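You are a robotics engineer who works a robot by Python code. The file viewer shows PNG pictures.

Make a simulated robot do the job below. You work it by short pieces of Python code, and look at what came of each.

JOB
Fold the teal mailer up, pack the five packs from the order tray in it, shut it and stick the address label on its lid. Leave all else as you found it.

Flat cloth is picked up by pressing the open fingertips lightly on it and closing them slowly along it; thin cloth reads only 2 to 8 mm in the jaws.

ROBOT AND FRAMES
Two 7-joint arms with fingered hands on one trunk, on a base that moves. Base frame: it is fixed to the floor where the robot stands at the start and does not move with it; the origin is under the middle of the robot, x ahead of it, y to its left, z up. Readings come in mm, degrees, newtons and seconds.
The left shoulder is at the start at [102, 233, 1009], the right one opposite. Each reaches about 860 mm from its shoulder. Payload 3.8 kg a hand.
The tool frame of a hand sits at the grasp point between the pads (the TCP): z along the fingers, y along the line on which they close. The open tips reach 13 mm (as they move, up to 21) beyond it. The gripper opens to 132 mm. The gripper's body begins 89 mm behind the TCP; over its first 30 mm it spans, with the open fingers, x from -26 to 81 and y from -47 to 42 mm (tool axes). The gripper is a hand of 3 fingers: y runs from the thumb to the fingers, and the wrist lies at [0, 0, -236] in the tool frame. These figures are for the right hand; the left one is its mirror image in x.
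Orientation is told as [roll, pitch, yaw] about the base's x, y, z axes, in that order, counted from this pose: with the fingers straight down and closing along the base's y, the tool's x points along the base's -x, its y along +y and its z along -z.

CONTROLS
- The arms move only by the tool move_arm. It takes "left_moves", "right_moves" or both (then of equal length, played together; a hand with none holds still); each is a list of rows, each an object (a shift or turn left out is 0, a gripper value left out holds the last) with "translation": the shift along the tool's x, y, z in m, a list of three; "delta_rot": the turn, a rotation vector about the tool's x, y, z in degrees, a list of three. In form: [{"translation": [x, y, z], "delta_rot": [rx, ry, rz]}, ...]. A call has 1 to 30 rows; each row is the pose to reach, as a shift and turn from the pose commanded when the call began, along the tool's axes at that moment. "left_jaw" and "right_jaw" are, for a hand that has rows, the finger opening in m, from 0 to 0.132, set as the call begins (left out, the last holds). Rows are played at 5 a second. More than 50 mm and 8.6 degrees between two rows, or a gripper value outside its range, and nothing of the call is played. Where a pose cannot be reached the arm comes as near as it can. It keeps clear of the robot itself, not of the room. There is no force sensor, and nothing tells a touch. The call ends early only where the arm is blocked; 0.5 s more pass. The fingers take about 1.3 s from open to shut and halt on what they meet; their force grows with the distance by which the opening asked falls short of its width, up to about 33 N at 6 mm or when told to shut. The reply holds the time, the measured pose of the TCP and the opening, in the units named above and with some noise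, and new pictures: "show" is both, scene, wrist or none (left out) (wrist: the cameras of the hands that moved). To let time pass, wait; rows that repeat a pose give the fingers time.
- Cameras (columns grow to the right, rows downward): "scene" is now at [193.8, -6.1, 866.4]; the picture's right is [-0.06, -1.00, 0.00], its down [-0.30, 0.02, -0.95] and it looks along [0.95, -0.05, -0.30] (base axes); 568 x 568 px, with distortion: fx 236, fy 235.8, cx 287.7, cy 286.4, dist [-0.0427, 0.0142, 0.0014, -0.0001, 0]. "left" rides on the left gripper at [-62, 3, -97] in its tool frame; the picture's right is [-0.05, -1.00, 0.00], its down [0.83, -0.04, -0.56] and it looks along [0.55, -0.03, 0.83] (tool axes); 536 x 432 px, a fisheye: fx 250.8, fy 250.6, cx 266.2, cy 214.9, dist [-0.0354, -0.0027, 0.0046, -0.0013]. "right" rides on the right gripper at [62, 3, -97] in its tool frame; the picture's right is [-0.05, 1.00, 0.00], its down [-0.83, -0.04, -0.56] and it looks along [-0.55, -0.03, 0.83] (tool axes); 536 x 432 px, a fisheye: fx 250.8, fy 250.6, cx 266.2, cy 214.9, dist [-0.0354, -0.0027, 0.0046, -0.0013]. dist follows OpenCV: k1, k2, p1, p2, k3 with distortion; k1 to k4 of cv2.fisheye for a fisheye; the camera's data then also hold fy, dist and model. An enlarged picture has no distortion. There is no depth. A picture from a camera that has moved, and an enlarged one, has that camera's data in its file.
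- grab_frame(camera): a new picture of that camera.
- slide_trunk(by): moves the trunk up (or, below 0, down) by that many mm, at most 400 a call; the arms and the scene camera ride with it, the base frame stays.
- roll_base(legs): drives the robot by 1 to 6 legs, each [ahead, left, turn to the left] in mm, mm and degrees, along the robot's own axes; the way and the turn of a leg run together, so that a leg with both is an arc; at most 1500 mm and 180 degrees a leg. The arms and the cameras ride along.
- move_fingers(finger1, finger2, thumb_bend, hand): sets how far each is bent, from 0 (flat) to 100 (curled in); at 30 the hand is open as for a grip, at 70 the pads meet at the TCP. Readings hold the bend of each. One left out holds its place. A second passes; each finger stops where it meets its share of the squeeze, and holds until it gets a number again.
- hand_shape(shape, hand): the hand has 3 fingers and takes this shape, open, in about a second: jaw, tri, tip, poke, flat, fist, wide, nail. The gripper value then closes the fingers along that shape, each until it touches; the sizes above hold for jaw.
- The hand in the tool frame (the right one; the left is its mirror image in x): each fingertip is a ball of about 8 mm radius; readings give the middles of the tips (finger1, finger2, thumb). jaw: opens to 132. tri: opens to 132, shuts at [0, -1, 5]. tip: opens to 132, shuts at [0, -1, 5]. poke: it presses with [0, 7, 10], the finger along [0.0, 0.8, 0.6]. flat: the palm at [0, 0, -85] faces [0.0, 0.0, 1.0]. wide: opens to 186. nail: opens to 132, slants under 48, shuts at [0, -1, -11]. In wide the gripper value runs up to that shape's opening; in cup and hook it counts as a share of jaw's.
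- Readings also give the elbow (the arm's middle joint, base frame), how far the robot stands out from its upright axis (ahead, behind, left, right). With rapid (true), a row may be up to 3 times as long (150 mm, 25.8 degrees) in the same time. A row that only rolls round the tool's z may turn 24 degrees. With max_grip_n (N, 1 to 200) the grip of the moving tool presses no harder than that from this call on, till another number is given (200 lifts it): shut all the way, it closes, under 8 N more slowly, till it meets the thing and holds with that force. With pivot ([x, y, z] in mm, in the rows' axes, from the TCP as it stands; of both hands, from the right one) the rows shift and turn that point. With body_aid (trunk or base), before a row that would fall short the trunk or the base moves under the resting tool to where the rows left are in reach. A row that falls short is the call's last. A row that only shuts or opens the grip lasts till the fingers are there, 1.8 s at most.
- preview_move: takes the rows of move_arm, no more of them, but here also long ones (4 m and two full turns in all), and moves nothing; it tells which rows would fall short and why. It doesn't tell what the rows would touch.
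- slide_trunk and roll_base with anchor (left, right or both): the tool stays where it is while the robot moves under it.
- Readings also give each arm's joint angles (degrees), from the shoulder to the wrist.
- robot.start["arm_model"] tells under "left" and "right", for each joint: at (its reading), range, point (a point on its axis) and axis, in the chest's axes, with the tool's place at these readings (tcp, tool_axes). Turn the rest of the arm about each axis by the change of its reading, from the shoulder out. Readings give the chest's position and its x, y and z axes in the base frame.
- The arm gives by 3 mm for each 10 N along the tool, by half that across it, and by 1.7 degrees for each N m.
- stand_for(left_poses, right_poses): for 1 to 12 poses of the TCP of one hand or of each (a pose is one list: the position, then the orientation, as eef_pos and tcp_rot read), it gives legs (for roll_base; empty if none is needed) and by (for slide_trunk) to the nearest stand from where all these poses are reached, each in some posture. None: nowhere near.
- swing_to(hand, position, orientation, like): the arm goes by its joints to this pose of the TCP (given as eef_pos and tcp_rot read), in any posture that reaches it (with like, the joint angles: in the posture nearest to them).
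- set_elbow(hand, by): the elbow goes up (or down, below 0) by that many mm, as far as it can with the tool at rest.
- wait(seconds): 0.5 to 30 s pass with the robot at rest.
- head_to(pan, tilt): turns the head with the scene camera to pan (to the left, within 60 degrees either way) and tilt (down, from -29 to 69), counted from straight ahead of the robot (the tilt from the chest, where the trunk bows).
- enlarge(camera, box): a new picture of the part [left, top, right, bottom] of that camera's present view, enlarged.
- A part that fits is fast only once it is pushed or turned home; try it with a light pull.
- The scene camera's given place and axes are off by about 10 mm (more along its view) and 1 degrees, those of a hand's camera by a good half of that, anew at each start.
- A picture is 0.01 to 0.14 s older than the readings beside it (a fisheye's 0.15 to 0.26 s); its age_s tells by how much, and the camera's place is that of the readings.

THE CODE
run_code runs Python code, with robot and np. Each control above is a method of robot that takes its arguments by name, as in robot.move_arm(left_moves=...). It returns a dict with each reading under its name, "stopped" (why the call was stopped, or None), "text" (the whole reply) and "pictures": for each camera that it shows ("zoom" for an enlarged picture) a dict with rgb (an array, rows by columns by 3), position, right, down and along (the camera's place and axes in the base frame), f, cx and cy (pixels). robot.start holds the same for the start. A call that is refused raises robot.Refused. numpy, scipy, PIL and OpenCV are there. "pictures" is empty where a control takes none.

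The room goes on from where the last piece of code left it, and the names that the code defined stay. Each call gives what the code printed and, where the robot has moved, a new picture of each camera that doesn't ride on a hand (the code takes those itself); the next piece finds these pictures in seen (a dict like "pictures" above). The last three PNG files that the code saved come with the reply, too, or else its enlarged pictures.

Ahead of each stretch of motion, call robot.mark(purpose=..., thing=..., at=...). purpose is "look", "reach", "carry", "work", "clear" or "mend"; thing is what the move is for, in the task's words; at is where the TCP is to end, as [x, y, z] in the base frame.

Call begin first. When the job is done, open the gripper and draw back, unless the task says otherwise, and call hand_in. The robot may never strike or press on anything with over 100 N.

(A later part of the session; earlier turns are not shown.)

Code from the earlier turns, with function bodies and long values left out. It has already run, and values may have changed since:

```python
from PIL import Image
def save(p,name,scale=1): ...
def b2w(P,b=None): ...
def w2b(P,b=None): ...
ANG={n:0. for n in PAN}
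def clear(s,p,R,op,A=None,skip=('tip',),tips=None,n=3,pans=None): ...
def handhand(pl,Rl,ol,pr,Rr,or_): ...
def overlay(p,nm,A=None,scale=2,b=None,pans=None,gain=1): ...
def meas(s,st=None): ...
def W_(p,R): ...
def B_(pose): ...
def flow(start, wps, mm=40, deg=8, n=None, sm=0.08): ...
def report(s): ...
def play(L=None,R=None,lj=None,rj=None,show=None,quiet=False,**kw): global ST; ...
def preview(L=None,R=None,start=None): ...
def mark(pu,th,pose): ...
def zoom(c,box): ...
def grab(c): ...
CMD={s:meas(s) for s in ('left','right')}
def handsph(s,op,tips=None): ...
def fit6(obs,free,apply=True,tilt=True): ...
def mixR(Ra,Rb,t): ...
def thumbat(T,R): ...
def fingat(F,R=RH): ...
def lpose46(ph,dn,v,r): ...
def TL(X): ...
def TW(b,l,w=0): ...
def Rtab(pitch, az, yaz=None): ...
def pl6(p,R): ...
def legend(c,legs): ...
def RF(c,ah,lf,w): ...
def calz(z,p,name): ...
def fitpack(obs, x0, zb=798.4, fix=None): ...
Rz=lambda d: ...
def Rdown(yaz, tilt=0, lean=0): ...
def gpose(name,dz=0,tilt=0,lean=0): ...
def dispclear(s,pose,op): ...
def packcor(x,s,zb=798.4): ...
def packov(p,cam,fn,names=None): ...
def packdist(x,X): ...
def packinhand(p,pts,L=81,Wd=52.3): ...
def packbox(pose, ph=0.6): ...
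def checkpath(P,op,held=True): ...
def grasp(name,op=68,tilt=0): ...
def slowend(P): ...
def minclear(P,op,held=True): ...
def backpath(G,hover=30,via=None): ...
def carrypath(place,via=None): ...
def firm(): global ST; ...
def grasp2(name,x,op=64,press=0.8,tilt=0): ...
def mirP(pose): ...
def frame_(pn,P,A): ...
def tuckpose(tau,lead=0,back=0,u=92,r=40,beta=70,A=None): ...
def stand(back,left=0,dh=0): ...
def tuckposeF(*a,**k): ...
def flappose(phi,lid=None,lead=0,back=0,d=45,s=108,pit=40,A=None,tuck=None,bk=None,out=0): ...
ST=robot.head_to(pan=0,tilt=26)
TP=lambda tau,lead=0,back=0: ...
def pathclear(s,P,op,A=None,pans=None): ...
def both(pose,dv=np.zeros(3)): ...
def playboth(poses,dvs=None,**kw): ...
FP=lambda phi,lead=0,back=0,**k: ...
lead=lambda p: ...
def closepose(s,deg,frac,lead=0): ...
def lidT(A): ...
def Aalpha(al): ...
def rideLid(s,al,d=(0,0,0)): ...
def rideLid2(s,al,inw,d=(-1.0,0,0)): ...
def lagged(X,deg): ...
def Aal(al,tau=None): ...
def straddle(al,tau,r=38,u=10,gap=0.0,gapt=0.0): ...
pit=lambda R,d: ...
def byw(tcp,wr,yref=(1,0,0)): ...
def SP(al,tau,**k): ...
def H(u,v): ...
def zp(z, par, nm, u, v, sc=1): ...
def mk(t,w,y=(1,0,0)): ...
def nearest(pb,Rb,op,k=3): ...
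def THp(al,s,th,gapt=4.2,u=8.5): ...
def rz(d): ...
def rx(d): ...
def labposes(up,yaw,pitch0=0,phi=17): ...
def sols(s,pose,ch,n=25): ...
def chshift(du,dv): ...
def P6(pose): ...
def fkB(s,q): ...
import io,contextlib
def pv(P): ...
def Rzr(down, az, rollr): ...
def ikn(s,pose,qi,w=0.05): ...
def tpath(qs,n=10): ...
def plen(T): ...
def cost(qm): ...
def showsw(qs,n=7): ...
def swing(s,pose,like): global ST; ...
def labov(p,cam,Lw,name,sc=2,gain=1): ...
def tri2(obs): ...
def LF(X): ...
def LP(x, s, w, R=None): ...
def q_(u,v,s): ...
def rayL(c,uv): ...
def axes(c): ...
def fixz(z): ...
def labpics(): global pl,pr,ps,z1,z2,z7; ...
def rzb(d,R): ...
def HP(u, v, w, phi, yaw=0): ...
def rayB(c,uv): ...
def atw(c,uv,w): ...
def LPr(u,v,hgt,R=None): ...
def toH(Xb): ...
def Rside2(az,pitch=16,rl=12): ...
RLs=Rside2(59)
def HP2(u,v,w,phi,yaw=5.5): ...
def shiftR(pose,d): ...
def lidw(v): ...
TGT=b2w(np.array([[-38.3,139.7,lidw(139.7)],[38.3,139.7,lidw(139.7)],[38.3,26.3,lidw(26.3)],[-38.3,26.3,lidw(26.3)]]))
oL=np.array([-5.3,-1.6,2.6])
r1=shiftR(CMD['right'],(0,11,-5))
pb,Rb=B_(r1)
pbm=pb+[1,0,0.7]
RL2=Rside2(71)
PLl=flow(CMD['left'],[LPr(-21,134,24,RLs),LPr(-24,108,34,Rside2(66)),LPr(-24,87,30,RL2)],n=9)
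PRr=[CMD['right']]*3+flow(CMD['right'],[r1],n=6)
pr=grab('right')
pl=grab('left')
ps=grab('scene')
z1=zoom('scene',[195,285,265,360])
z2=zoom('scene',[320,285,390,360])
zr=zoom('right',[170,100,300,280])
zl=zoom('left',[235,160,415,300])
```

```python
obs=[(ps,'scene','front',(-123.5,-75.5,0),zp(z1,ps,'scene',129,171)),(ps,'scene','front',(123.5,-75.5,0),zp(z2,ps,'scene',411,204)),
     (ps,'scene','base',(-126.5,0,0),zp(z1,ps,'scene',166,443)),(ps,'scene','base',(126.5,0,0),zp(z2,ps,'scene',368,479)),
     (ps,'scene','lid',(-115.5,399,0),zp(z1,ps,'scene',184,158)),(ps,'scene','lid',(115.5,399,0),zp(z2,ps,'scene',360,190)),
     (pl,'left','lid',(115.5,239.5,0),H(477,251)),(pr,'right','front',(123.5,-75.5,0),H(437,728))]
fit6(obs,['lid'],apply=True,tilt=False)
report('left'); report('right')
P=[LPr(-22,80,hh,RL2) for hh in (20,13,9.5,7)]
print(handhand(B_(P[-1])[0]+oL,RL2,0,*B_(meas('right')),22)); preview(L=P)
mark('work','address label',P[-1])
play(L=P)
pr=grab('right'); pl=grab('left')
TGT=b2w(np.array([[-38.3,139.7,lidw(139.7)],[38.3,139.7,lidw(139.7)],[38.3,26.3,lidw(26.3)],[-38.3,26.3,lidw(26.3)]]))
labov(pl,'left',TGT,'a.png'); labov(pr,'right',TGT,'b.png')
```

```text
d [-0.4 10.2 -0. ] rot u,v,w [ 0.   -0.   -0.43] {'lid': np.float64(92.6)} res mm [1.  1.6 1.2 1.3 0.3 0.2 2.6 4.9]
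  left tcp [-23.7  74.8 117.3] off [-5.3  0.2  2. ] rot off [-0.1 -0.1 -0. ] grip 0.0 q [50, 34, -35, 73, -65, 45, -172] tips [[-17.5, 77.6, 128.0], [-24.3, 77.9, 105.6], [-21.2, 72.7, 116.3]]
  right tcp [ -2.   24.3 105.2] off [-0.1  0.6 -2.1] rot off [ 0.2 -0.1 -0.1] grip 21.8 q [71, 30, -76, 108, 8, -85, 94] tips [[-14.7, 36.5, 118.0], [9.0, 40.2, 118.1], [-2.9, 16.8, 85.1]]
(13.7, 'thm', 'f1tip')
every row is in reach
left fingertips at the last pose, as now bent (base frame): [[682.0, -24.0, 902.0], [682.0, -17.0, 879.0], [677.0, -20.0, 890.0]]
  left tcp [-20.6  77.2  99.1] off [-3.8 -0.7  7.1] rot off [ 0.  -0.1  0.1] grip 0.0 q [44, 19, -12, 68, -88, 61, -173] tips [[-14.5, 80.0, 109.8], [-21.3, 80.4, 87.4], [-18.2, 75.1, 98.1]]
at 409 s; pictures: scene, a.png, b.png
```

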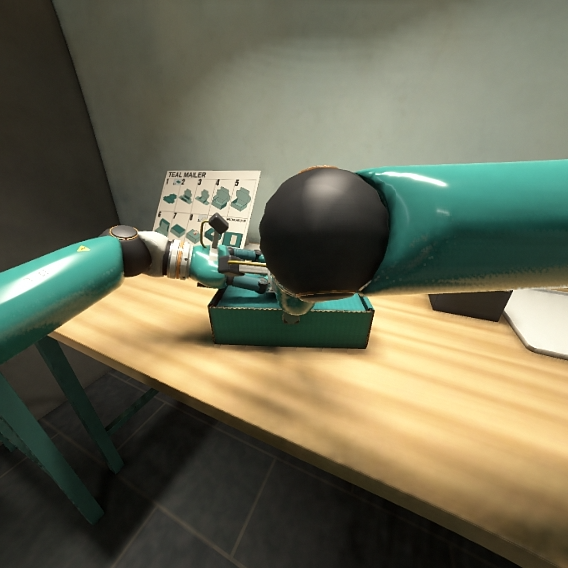

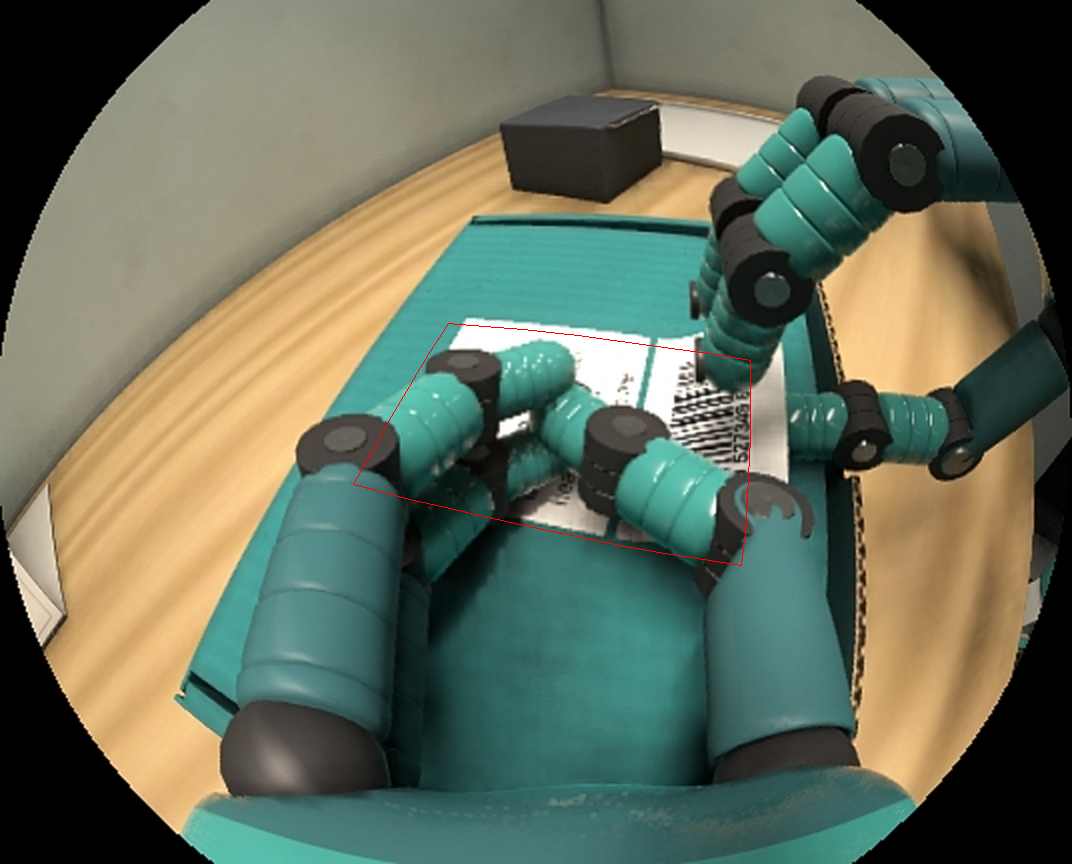

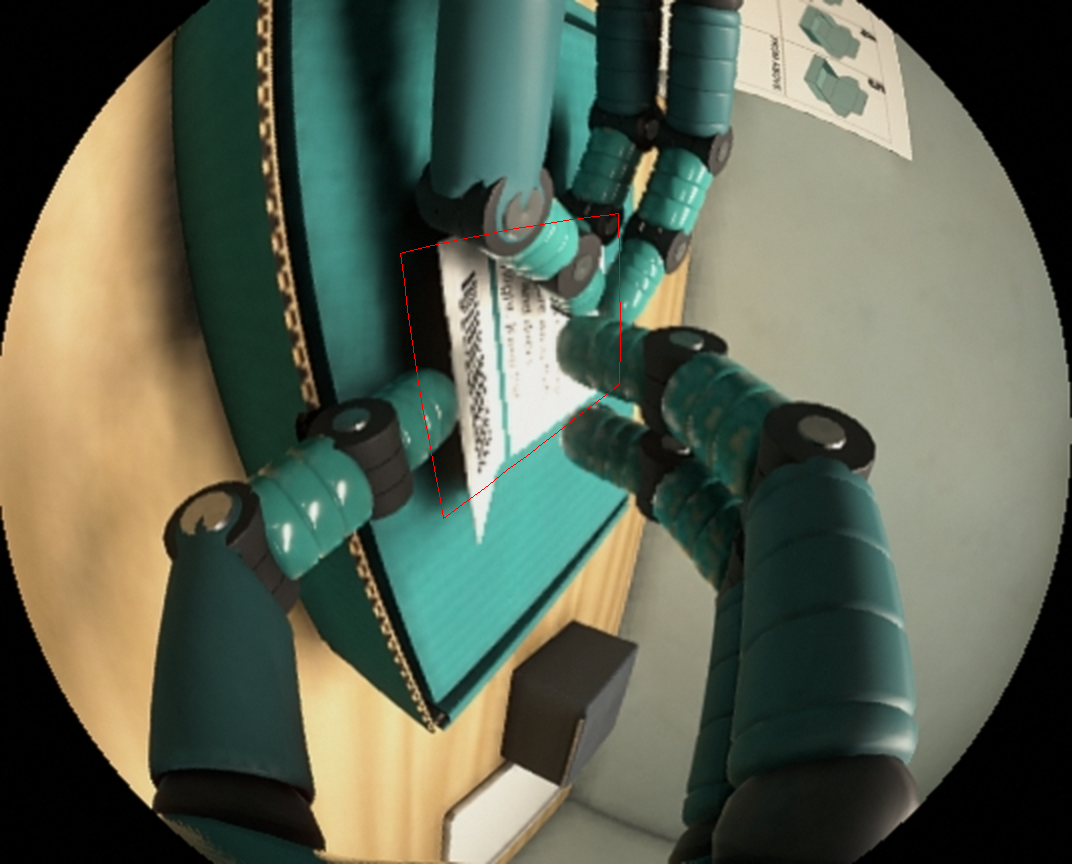

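```python
print(w2b(np.array(ST['left_elbow'])).round(),TL(np.array(ST['left_elbow'])).round())
o0=CMD['right']
P=[shiftR(o0,(0,-d,z)) for d,z in ((2.5,0.5),(5,1),(7.5,1.5),(10,1.5),(13,1.5))]
mark('clear','address label',P[-1])
play(R=P); report('left')
pr=grab('right'); pl=grab('left'); labov(pl,'left',TGT,'a.png'); labov(pr,'right',TGT,'b.png')
```

```text
[-299. -291.  150.] [-238.  341.]
  right tcp [ -3.1  10.7 108.1] off [-1.3 -0.1 -0.7] rot off [ 0.4 -0.1 -0.1] grip 21.2 q [70, 30, -76, 110, 8, -87, 94] tips [[-15.9, 22.8, 121.0], [7.8, 26.5, 121.0], [-3.3, 4.3, 88.9]]
  left tcp [-20.6  77.1  99. ] off [-3.8 -0.8  7. ] rot off [ 0. -0. -0.] grip 0.0 q [44, 19, -12, 68, -88, 61, -173] tips [[-14.5, 79.9, 109.7], [-21.3, 80.3, 87.3], [-18.2, 75.0, 98.0]]
at 411 s; pictures: scene, a.png, b.png
```

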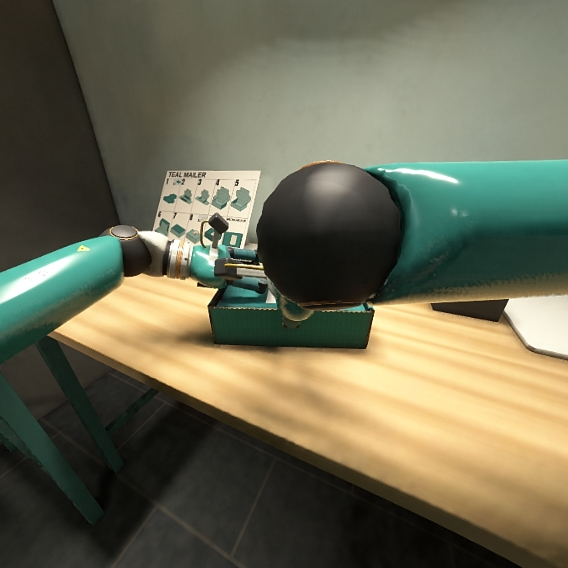

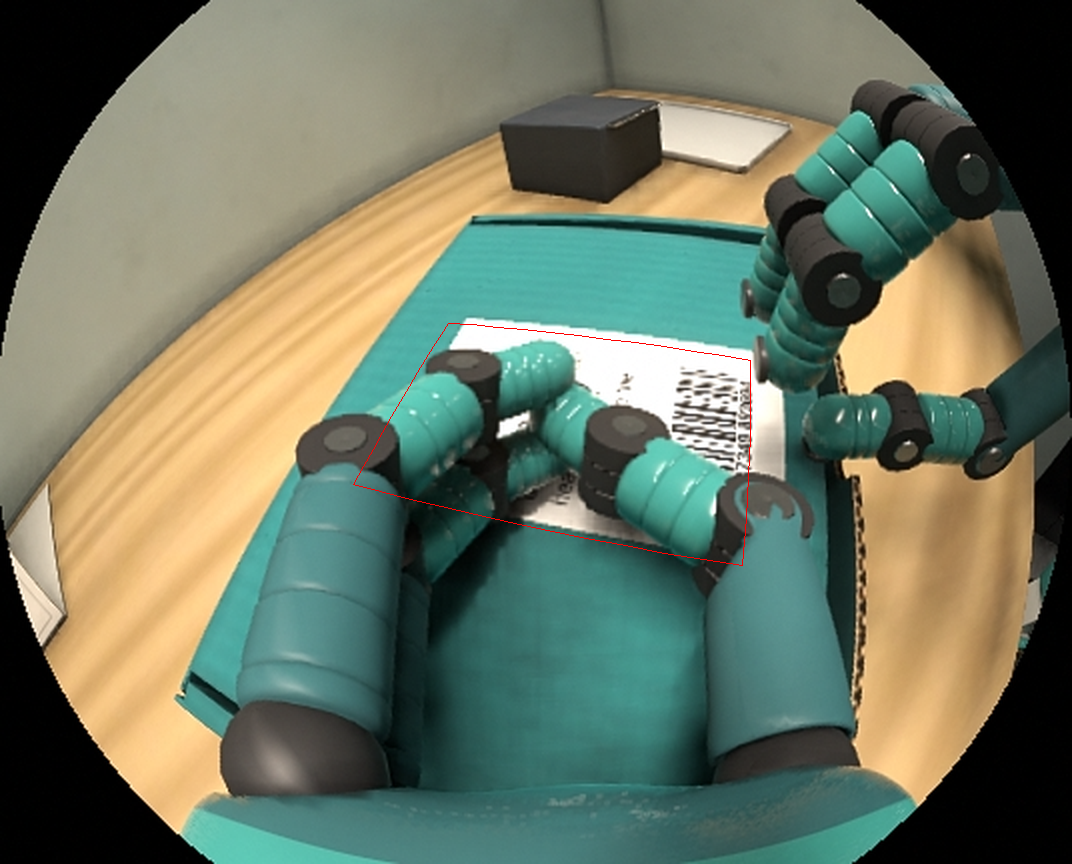

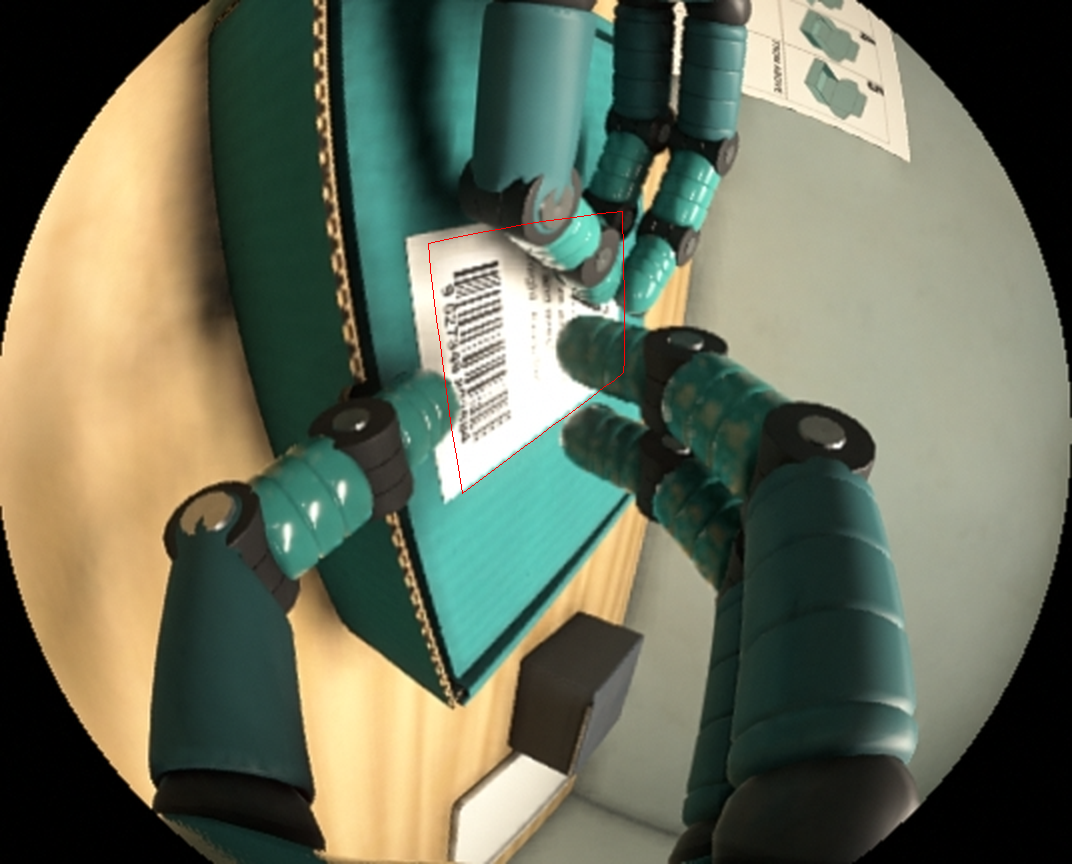

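```python
pb,Rb=B_(CMD['right'])
restR=W_(np.array([215,-25,175.]),rz(14)@rx(8)@Rb)
PRr=flow(CMD['right'],[shiftR(CMD['right'],(14,-10,26)),shiftR(CMD['right'],(95,-22,55)),restR],n=10)
RL3=Rside2(61)
PLl=[LPr(-22,80,14,RL2),LPr(-22,80,22,RL2)]+flow(LPr(-22,80,22,RL2),[LPr(-18,66,31,Rside2(67)),LPr(-4,38,22,RL3)],n=8)
print(min(handhand(B_(a)[0]+oL,B_(a)[1],0,*B_(b),40)[0] for a,b in zip(PLl,PRr)),min(clear('right',*B_(b),40,ANG,skip=(),n=1)[0][0] for b in PRr),min(dispclear('right',b,60)[0] for b in PRr))
prs1=[LPr(-3,37,hh,RL3) for hh in (14,10,7.5)]
pa=B_(prs1[-1])[0]+oL; print(clear('left',pa,RL3,-3,ANG,skip=('tip',),n=3))
preview(L=PLl+prs1,R=PRr+[PRr[-1]]*3)
```

```text
43.2 16.4 155.9
[(2.8, 'lid', 'f2d'), (8.1, 'front', 'thm'), (13.3, 'tuck', 'thm')]
every row is in reach
left fingertips at the last pose, as now bent (base frame): [[640.0, -44.0, 903.0], [640.0, -37.0, 880.0], [635.0, -41.0, 891.0]]
right fingertips at the last pose, as now bent (base frame): [[591.0, -242.0, 986.0], [600.0, -264.0, 986.0], [579.0, -257.0, 951.0]]
at 414 s; pictures: scene
```

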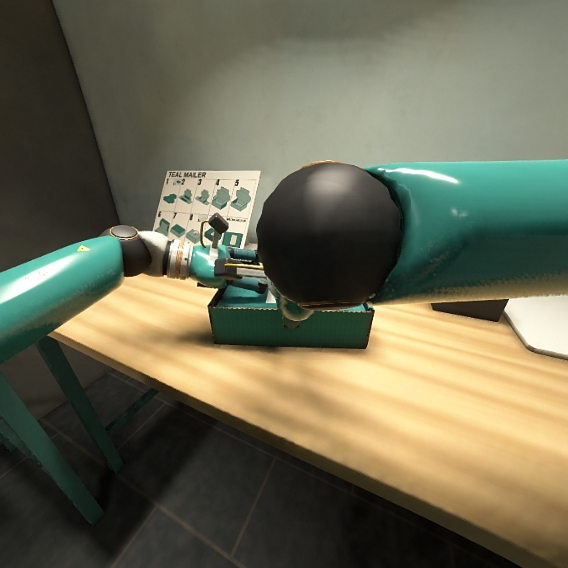

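```python
mark('work','address label',prs1[-1])
play(L=PLl+prs1,R=PRr+[PRr[-1]]*3)
ps=grab('scene'); pl=grab('left'); pr=grab('right'); labov(pl,'left',TGT,'a.png'); z=zoom('scene',[200,240,380,360]); save(z,'b.png',2); save(pr,'c.png',2)
print(w2b(np.array(ST['left_elbow'])).round(),w2b(np.array(ST['right_elbow'])).round(),TL(np.array(ST['right_elbow'])).round())
```

```text
left tcp [-3.  34.1 96.8] off [-5.8 -0.9  6.3] rot off [ 0.2 -0.2  0.1] grip 0.0 q [32, 19, -16, 90, -104, 48, -153] tips [[2.6, 37.8, 107.5], [-4.1, 37.1, 85.1], [-0.2, 32.4, 95.8]]
  right tcp [214.7 -24.1 172. ] off [-0.3  0.9 -3. ] rot off [-0.1 -0.  -0.2] grip 21.2 q [54, 83, -69, 137, -2, -49, 94] tips [[199.8, -17.1, 186.4], [222.0, -7.8, 186.9], [215.4, -27.8, 152.1]]
[-306. -349.  106.] [ 545. -338.  367.] [  31. -460.]
at 419 s; pictures: scene, a.png, b.png, c.png
```

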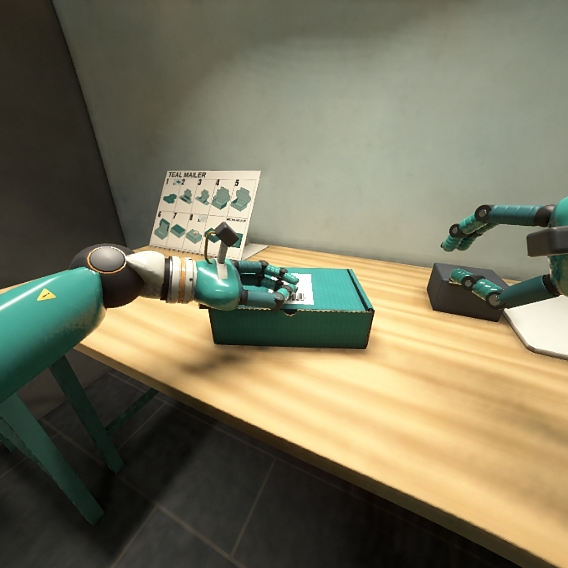

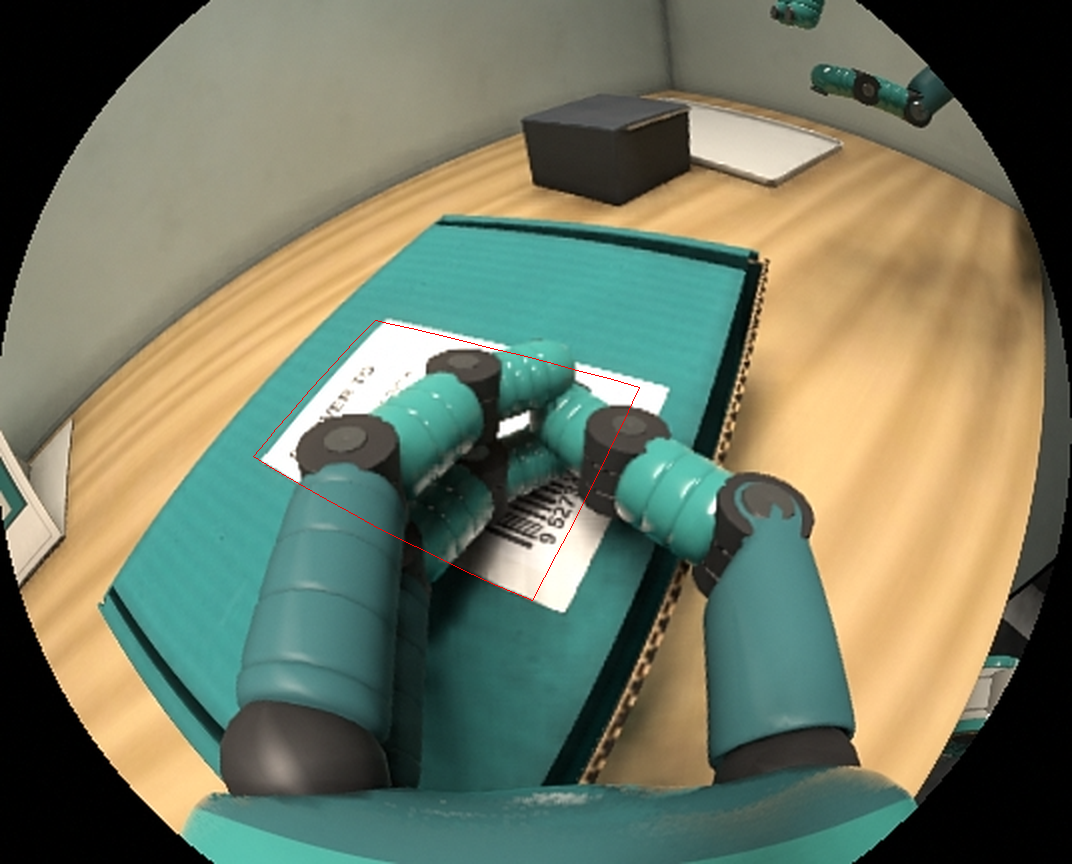

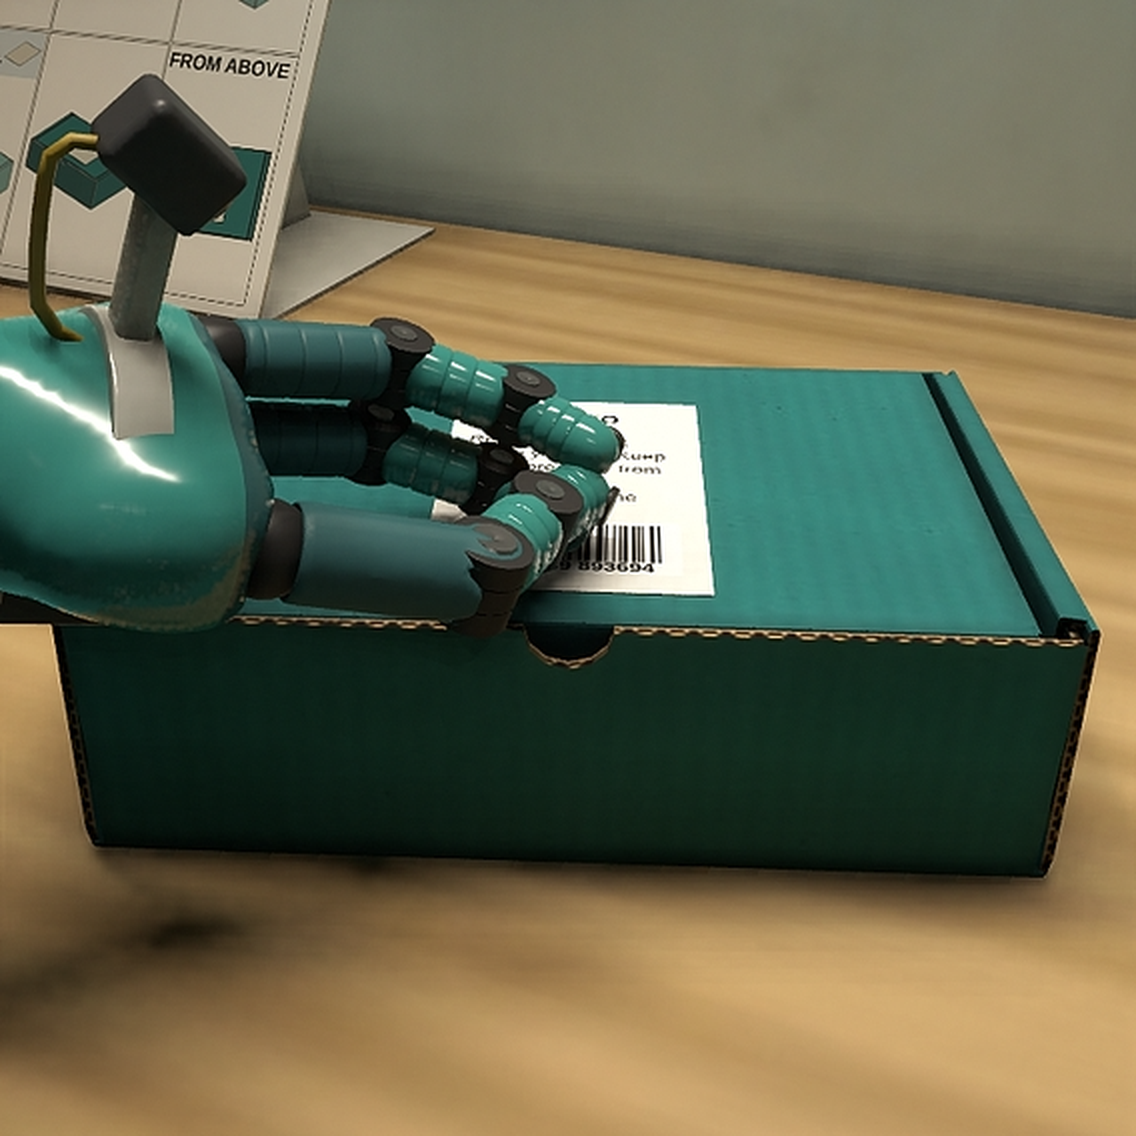

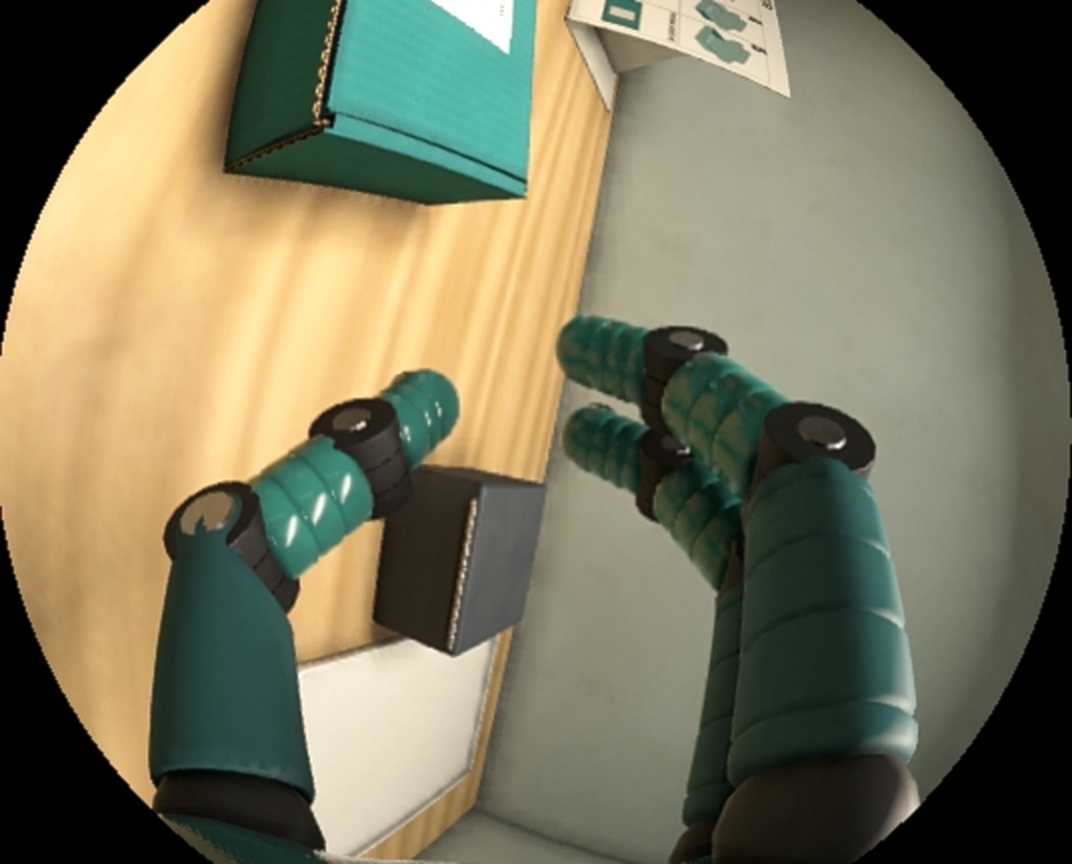

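```python
P=[LPr(-3,37,15,RL3),LPr(3,46,24,RL3),LPr(13,63,25,RL3),LPr(19,74,17,RL3),LPr(20,75,11,RL3),LPr(20,75,8,RL3)]
P2=[LPr(20,75,15,RL3),LPr(18,84,24,RL3),LPr(13,101,25,RL3),LPr(9,112,17,RL3),LPr(8,113,11,RL3),LPr(8,113,8,RL3)]
print(clear('left',B_(P[-1])[0]+oL,RL3,-3,ANG,skip=('tip',),n=3),clear('left',B_(P2[-1])[0]+oL,RL3,-3,ANG,skip=('tip',),n=3))
# the housing under the palm
for p in (P[-1],P2[-1]):
    pa,Ra=B_(p); print([(pa+oL+Ra@np.array([46,y,z])).round().tolist() for y in (-20,20) for z in (-115,-160)])
preview(L=P+P2)
```

```text
[(3.3, 'lid', 'f2d'), (15.9, 'front', 'palm'), (21.8, 'tuck', 'palm')] [(3.3, 'lid', 'f2d'), (27.6, 'topL', 'neck'), (29.0, 'inL', 'neck')]
[[-83.0, 2.0, 80.0], [-121.0, -19.0, 92.0], [-100.0, 38.0, 88.0], [-138.0, 17.0, 100.0]]
[[-95.0, 40.0, 82.0], [-133.0, 19.0, 94.0], [-112.0, 76.0, 90.0], [-150.0, 55.0, 102.0]]
every row is in reach
left fingertips at the last pose, as now bent (base frame): [[717.0, -53.0, 907.0], [716.0, -46.0, 884.0], [711.0, -50.0, 895.0]]
at 421 s; pictures: scene
```

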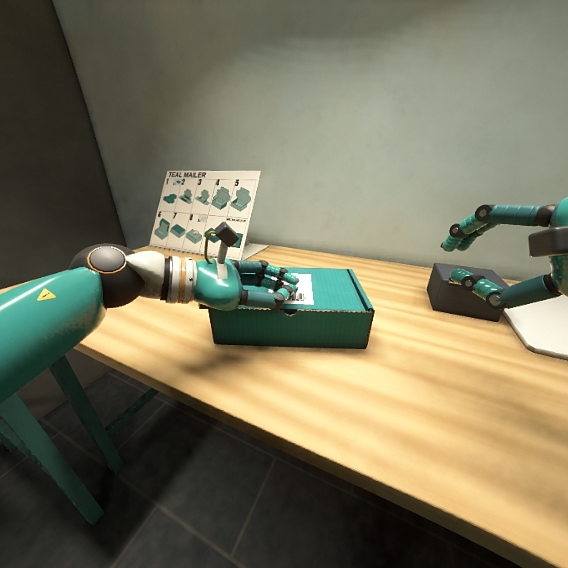

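```python
RL4=Rside2(60,21,12); RLm_=mixR(RL3,RL4,0.5)
P=[LPr(-3,37,15,RL3),LPr(3,46,24,RLm_),LPr(13,63,25,RL4),LPr(19,74,17,RL4),LPr(20,75,11,RL4),LPr(20,75,8,RL4)]
P2=[LPr(20,75,15,RL4),LPr(18,84,24,RL4),LPr(13,101,25,RL4),LPr(9,112,17,RL4),LPr(8,113,11,RL4),LPr(8,113,8,RL4)]
preview(L=P+P2)
mark('work','address label',P[-1]); play(L=P)
pl1=grab('left')
mark('work','address label',P2[-1]); play(L=P2)
pl=grab('left'); labov(pl1,'left',TGT,'a.png'); labov(pl,'left',TGT,'b.png'); z=zoom('scene',[200,240,380,360]); save(z,'c.png',2)
print(w2b(np.array(ST['left_elbow'])).round())
```

```text
every row is in reach
left fingertips at the last pose, as now bent (base frame): [[718.0, -55.0, 906.0], [716.0, -46.0, 884.0], [711.0, -51.0, 895.0]]
  left tcp [21.8 72.1 99.5] off [-5.  -1.4  6.7] rot off [-0.1 -0.3  0. ] grip 0.0 q [41, 17, -19, 82, -110, 49, -147] tips [[28.0, 76.4, 109.6], [19.7, 74.5, 87.8], [24.5, 70.4, 98.4]]
  left tcp [ 11.  109.8 100.2] off [-3.8 -1.6  5.7] rot off [-0.1 -0.3 -0.1] grip 0.0 q [46, 17, -17, 71, -104, 50, -154] tips [[17.3, 114.2, 110.3], [8.9, 112.3, 88.5], [13.7, 108.2, 99.1]]
[-280. -282.  151.]
at 428 s; pictures: scene, a.png, b.png, c.png
```

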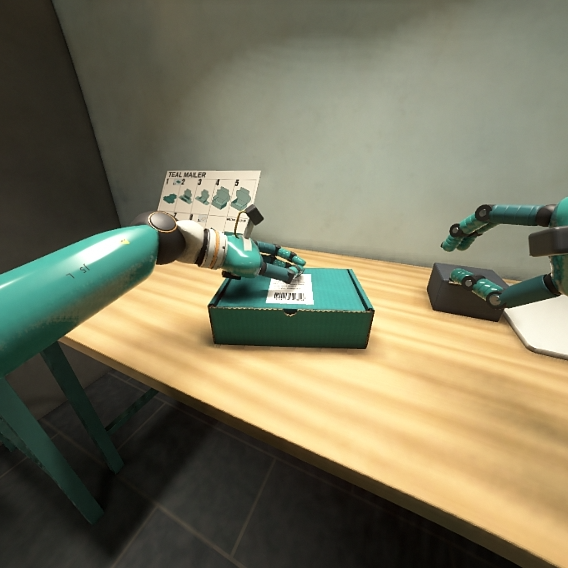

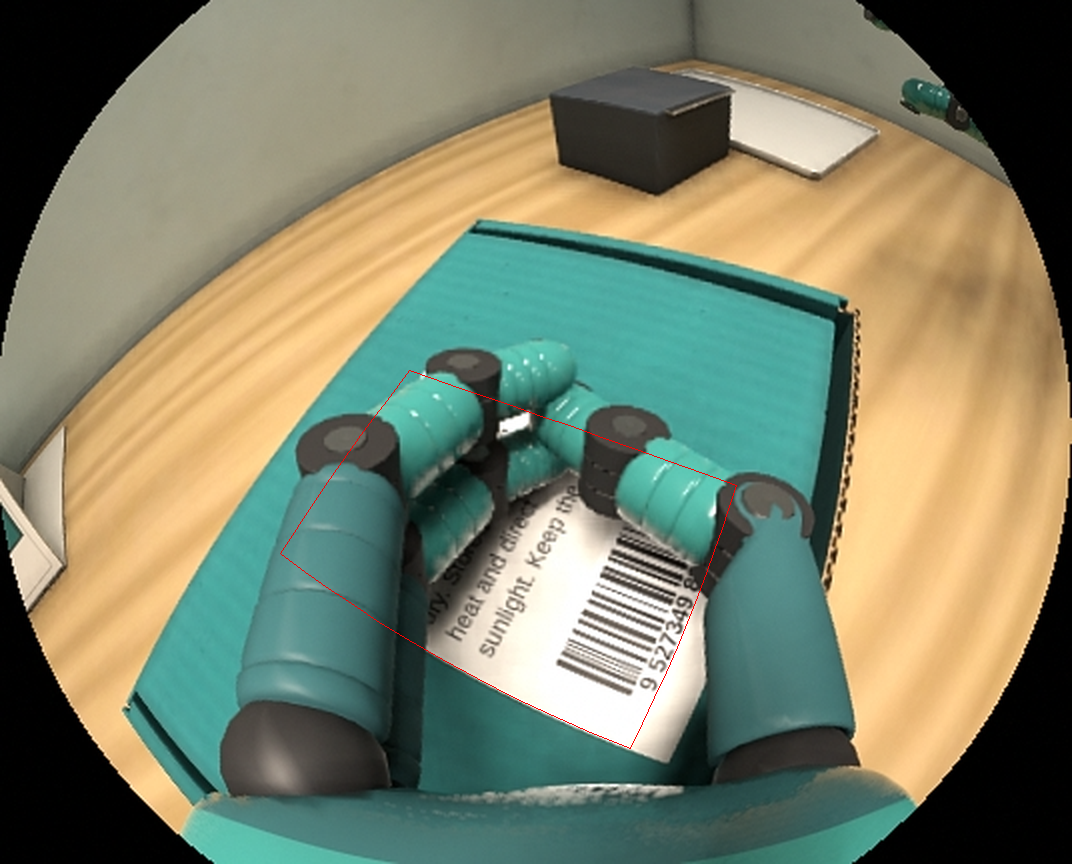

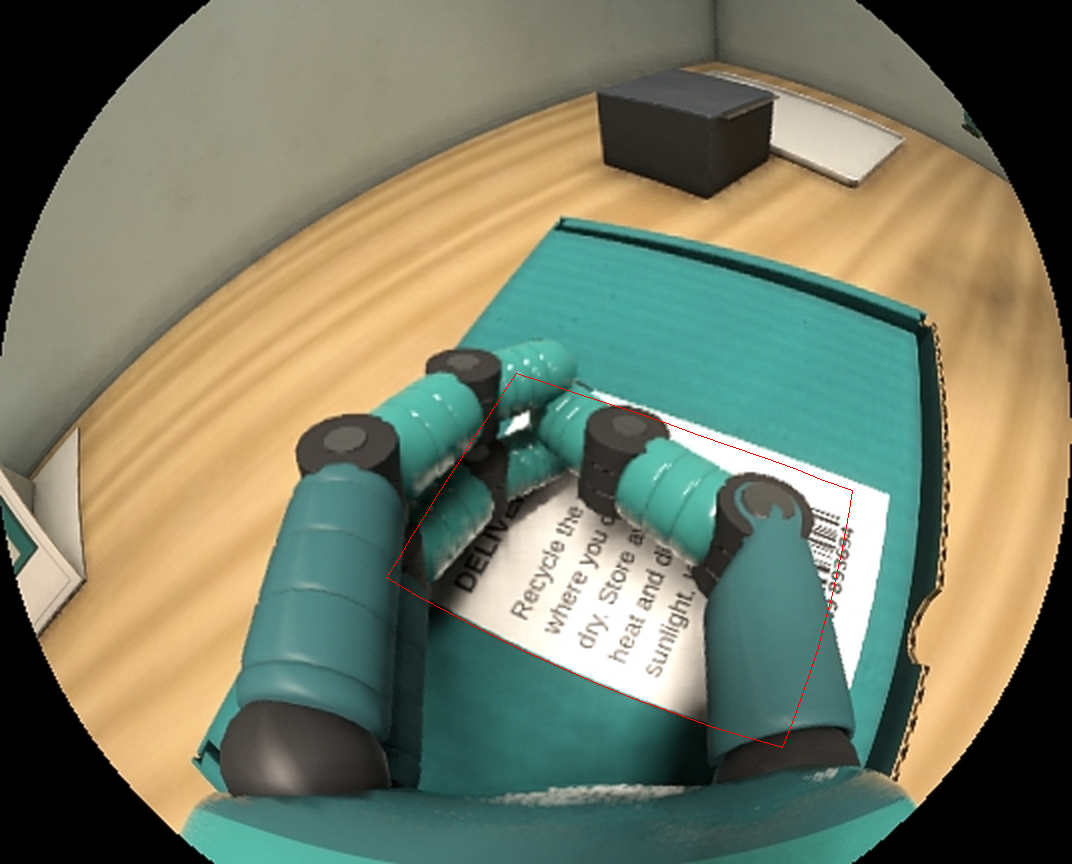

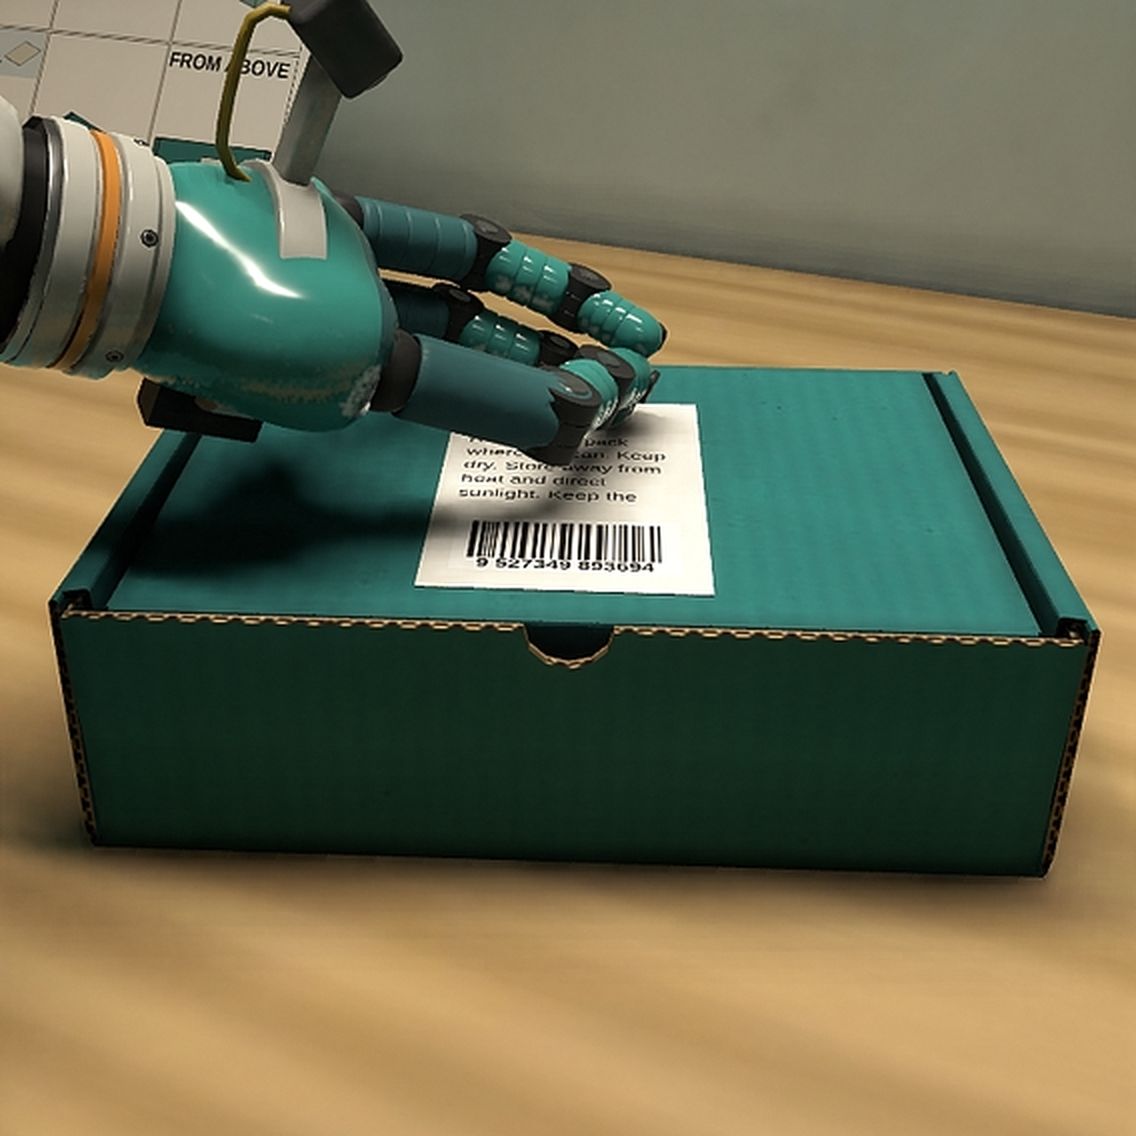

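```python
upL=LPr(4,111,32,RL4); restL=LPr(-175,25,115,Rside2(40,24,8))
P=flow(upL,[LPr(-50,88,75,Rside2(55,22,11)),restL],mm=35,deg=6)
preview(L=[upL]+P); print(len(P),min(clear('left',B_(p)[0]+oL,B_(p)[1],80,ANG,skip=(),n=1)[0][0] for p in P))
mark('clear','teal mailer',restL)
play(L=[LPr(8,113,14,RL4),LPr(7,113,22,RL4),upL])
play(L=P,R=[CMD['right']]*len(P),lj=80,rj=80)
ps=grab('scene'); pl=grab('left'); pr=grab('right')
save(ps,'a.png',2); labov(pl,'left',TGT,'b.png'); z=zoom('scene',[200,240,380,360]); save(z,'c.png',2)
print(w2b(np.array(ST['left_elbow'])).round(),TL(np.array(ST['right_elbow'])).round())
```

```text
every row is in reach
left fingertips at the last pose, as now bent (base frame): [[630.0, 127.0, 1009.0], [623.0, 135.0, 987.0], [622.0, 128.0, 998.0]]
7 44.8
  left tcp [  5.2 106.3 122. ] off [-5.6 -3.2  3.6] rot off [-0.2 -0.  -0.1] grip 0.0 q [47, 18, -17, 75, -105, 51, -150] tips [[11.5, 110.6, 132.0], [3.1, 108.7, 110.3], [7.9, 104.6, 120.9]]
  left tcp [-172.6   22.7  202.2] off [-5.3 -2.5  4.5] rot off [-0.1  0.   0.4] grip 79.8 q [27, 36, -1, 116, -121, 62, -110] tips [[-200.3, 60.9, 217.8], [-209.1, 56.5, 195.9], [-134.4, -7.6, 194.4]]
  right tcp [214.9 -23.9 171.8] off [-0.1  1.1 -3.2] rot off [0.1 0.  0.3] grip 79.4 q [54, 83, -69, 137, -2, -48, 94] tips [[196.9, -4.0, 213.7], [219.3, 3.9, 213.5], [218.3, -40.1, 125.3]]
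[-401. -378.  143.] [  31. -464.]
at 433 s; pictures: scene, a.png, b.png, c.png
```

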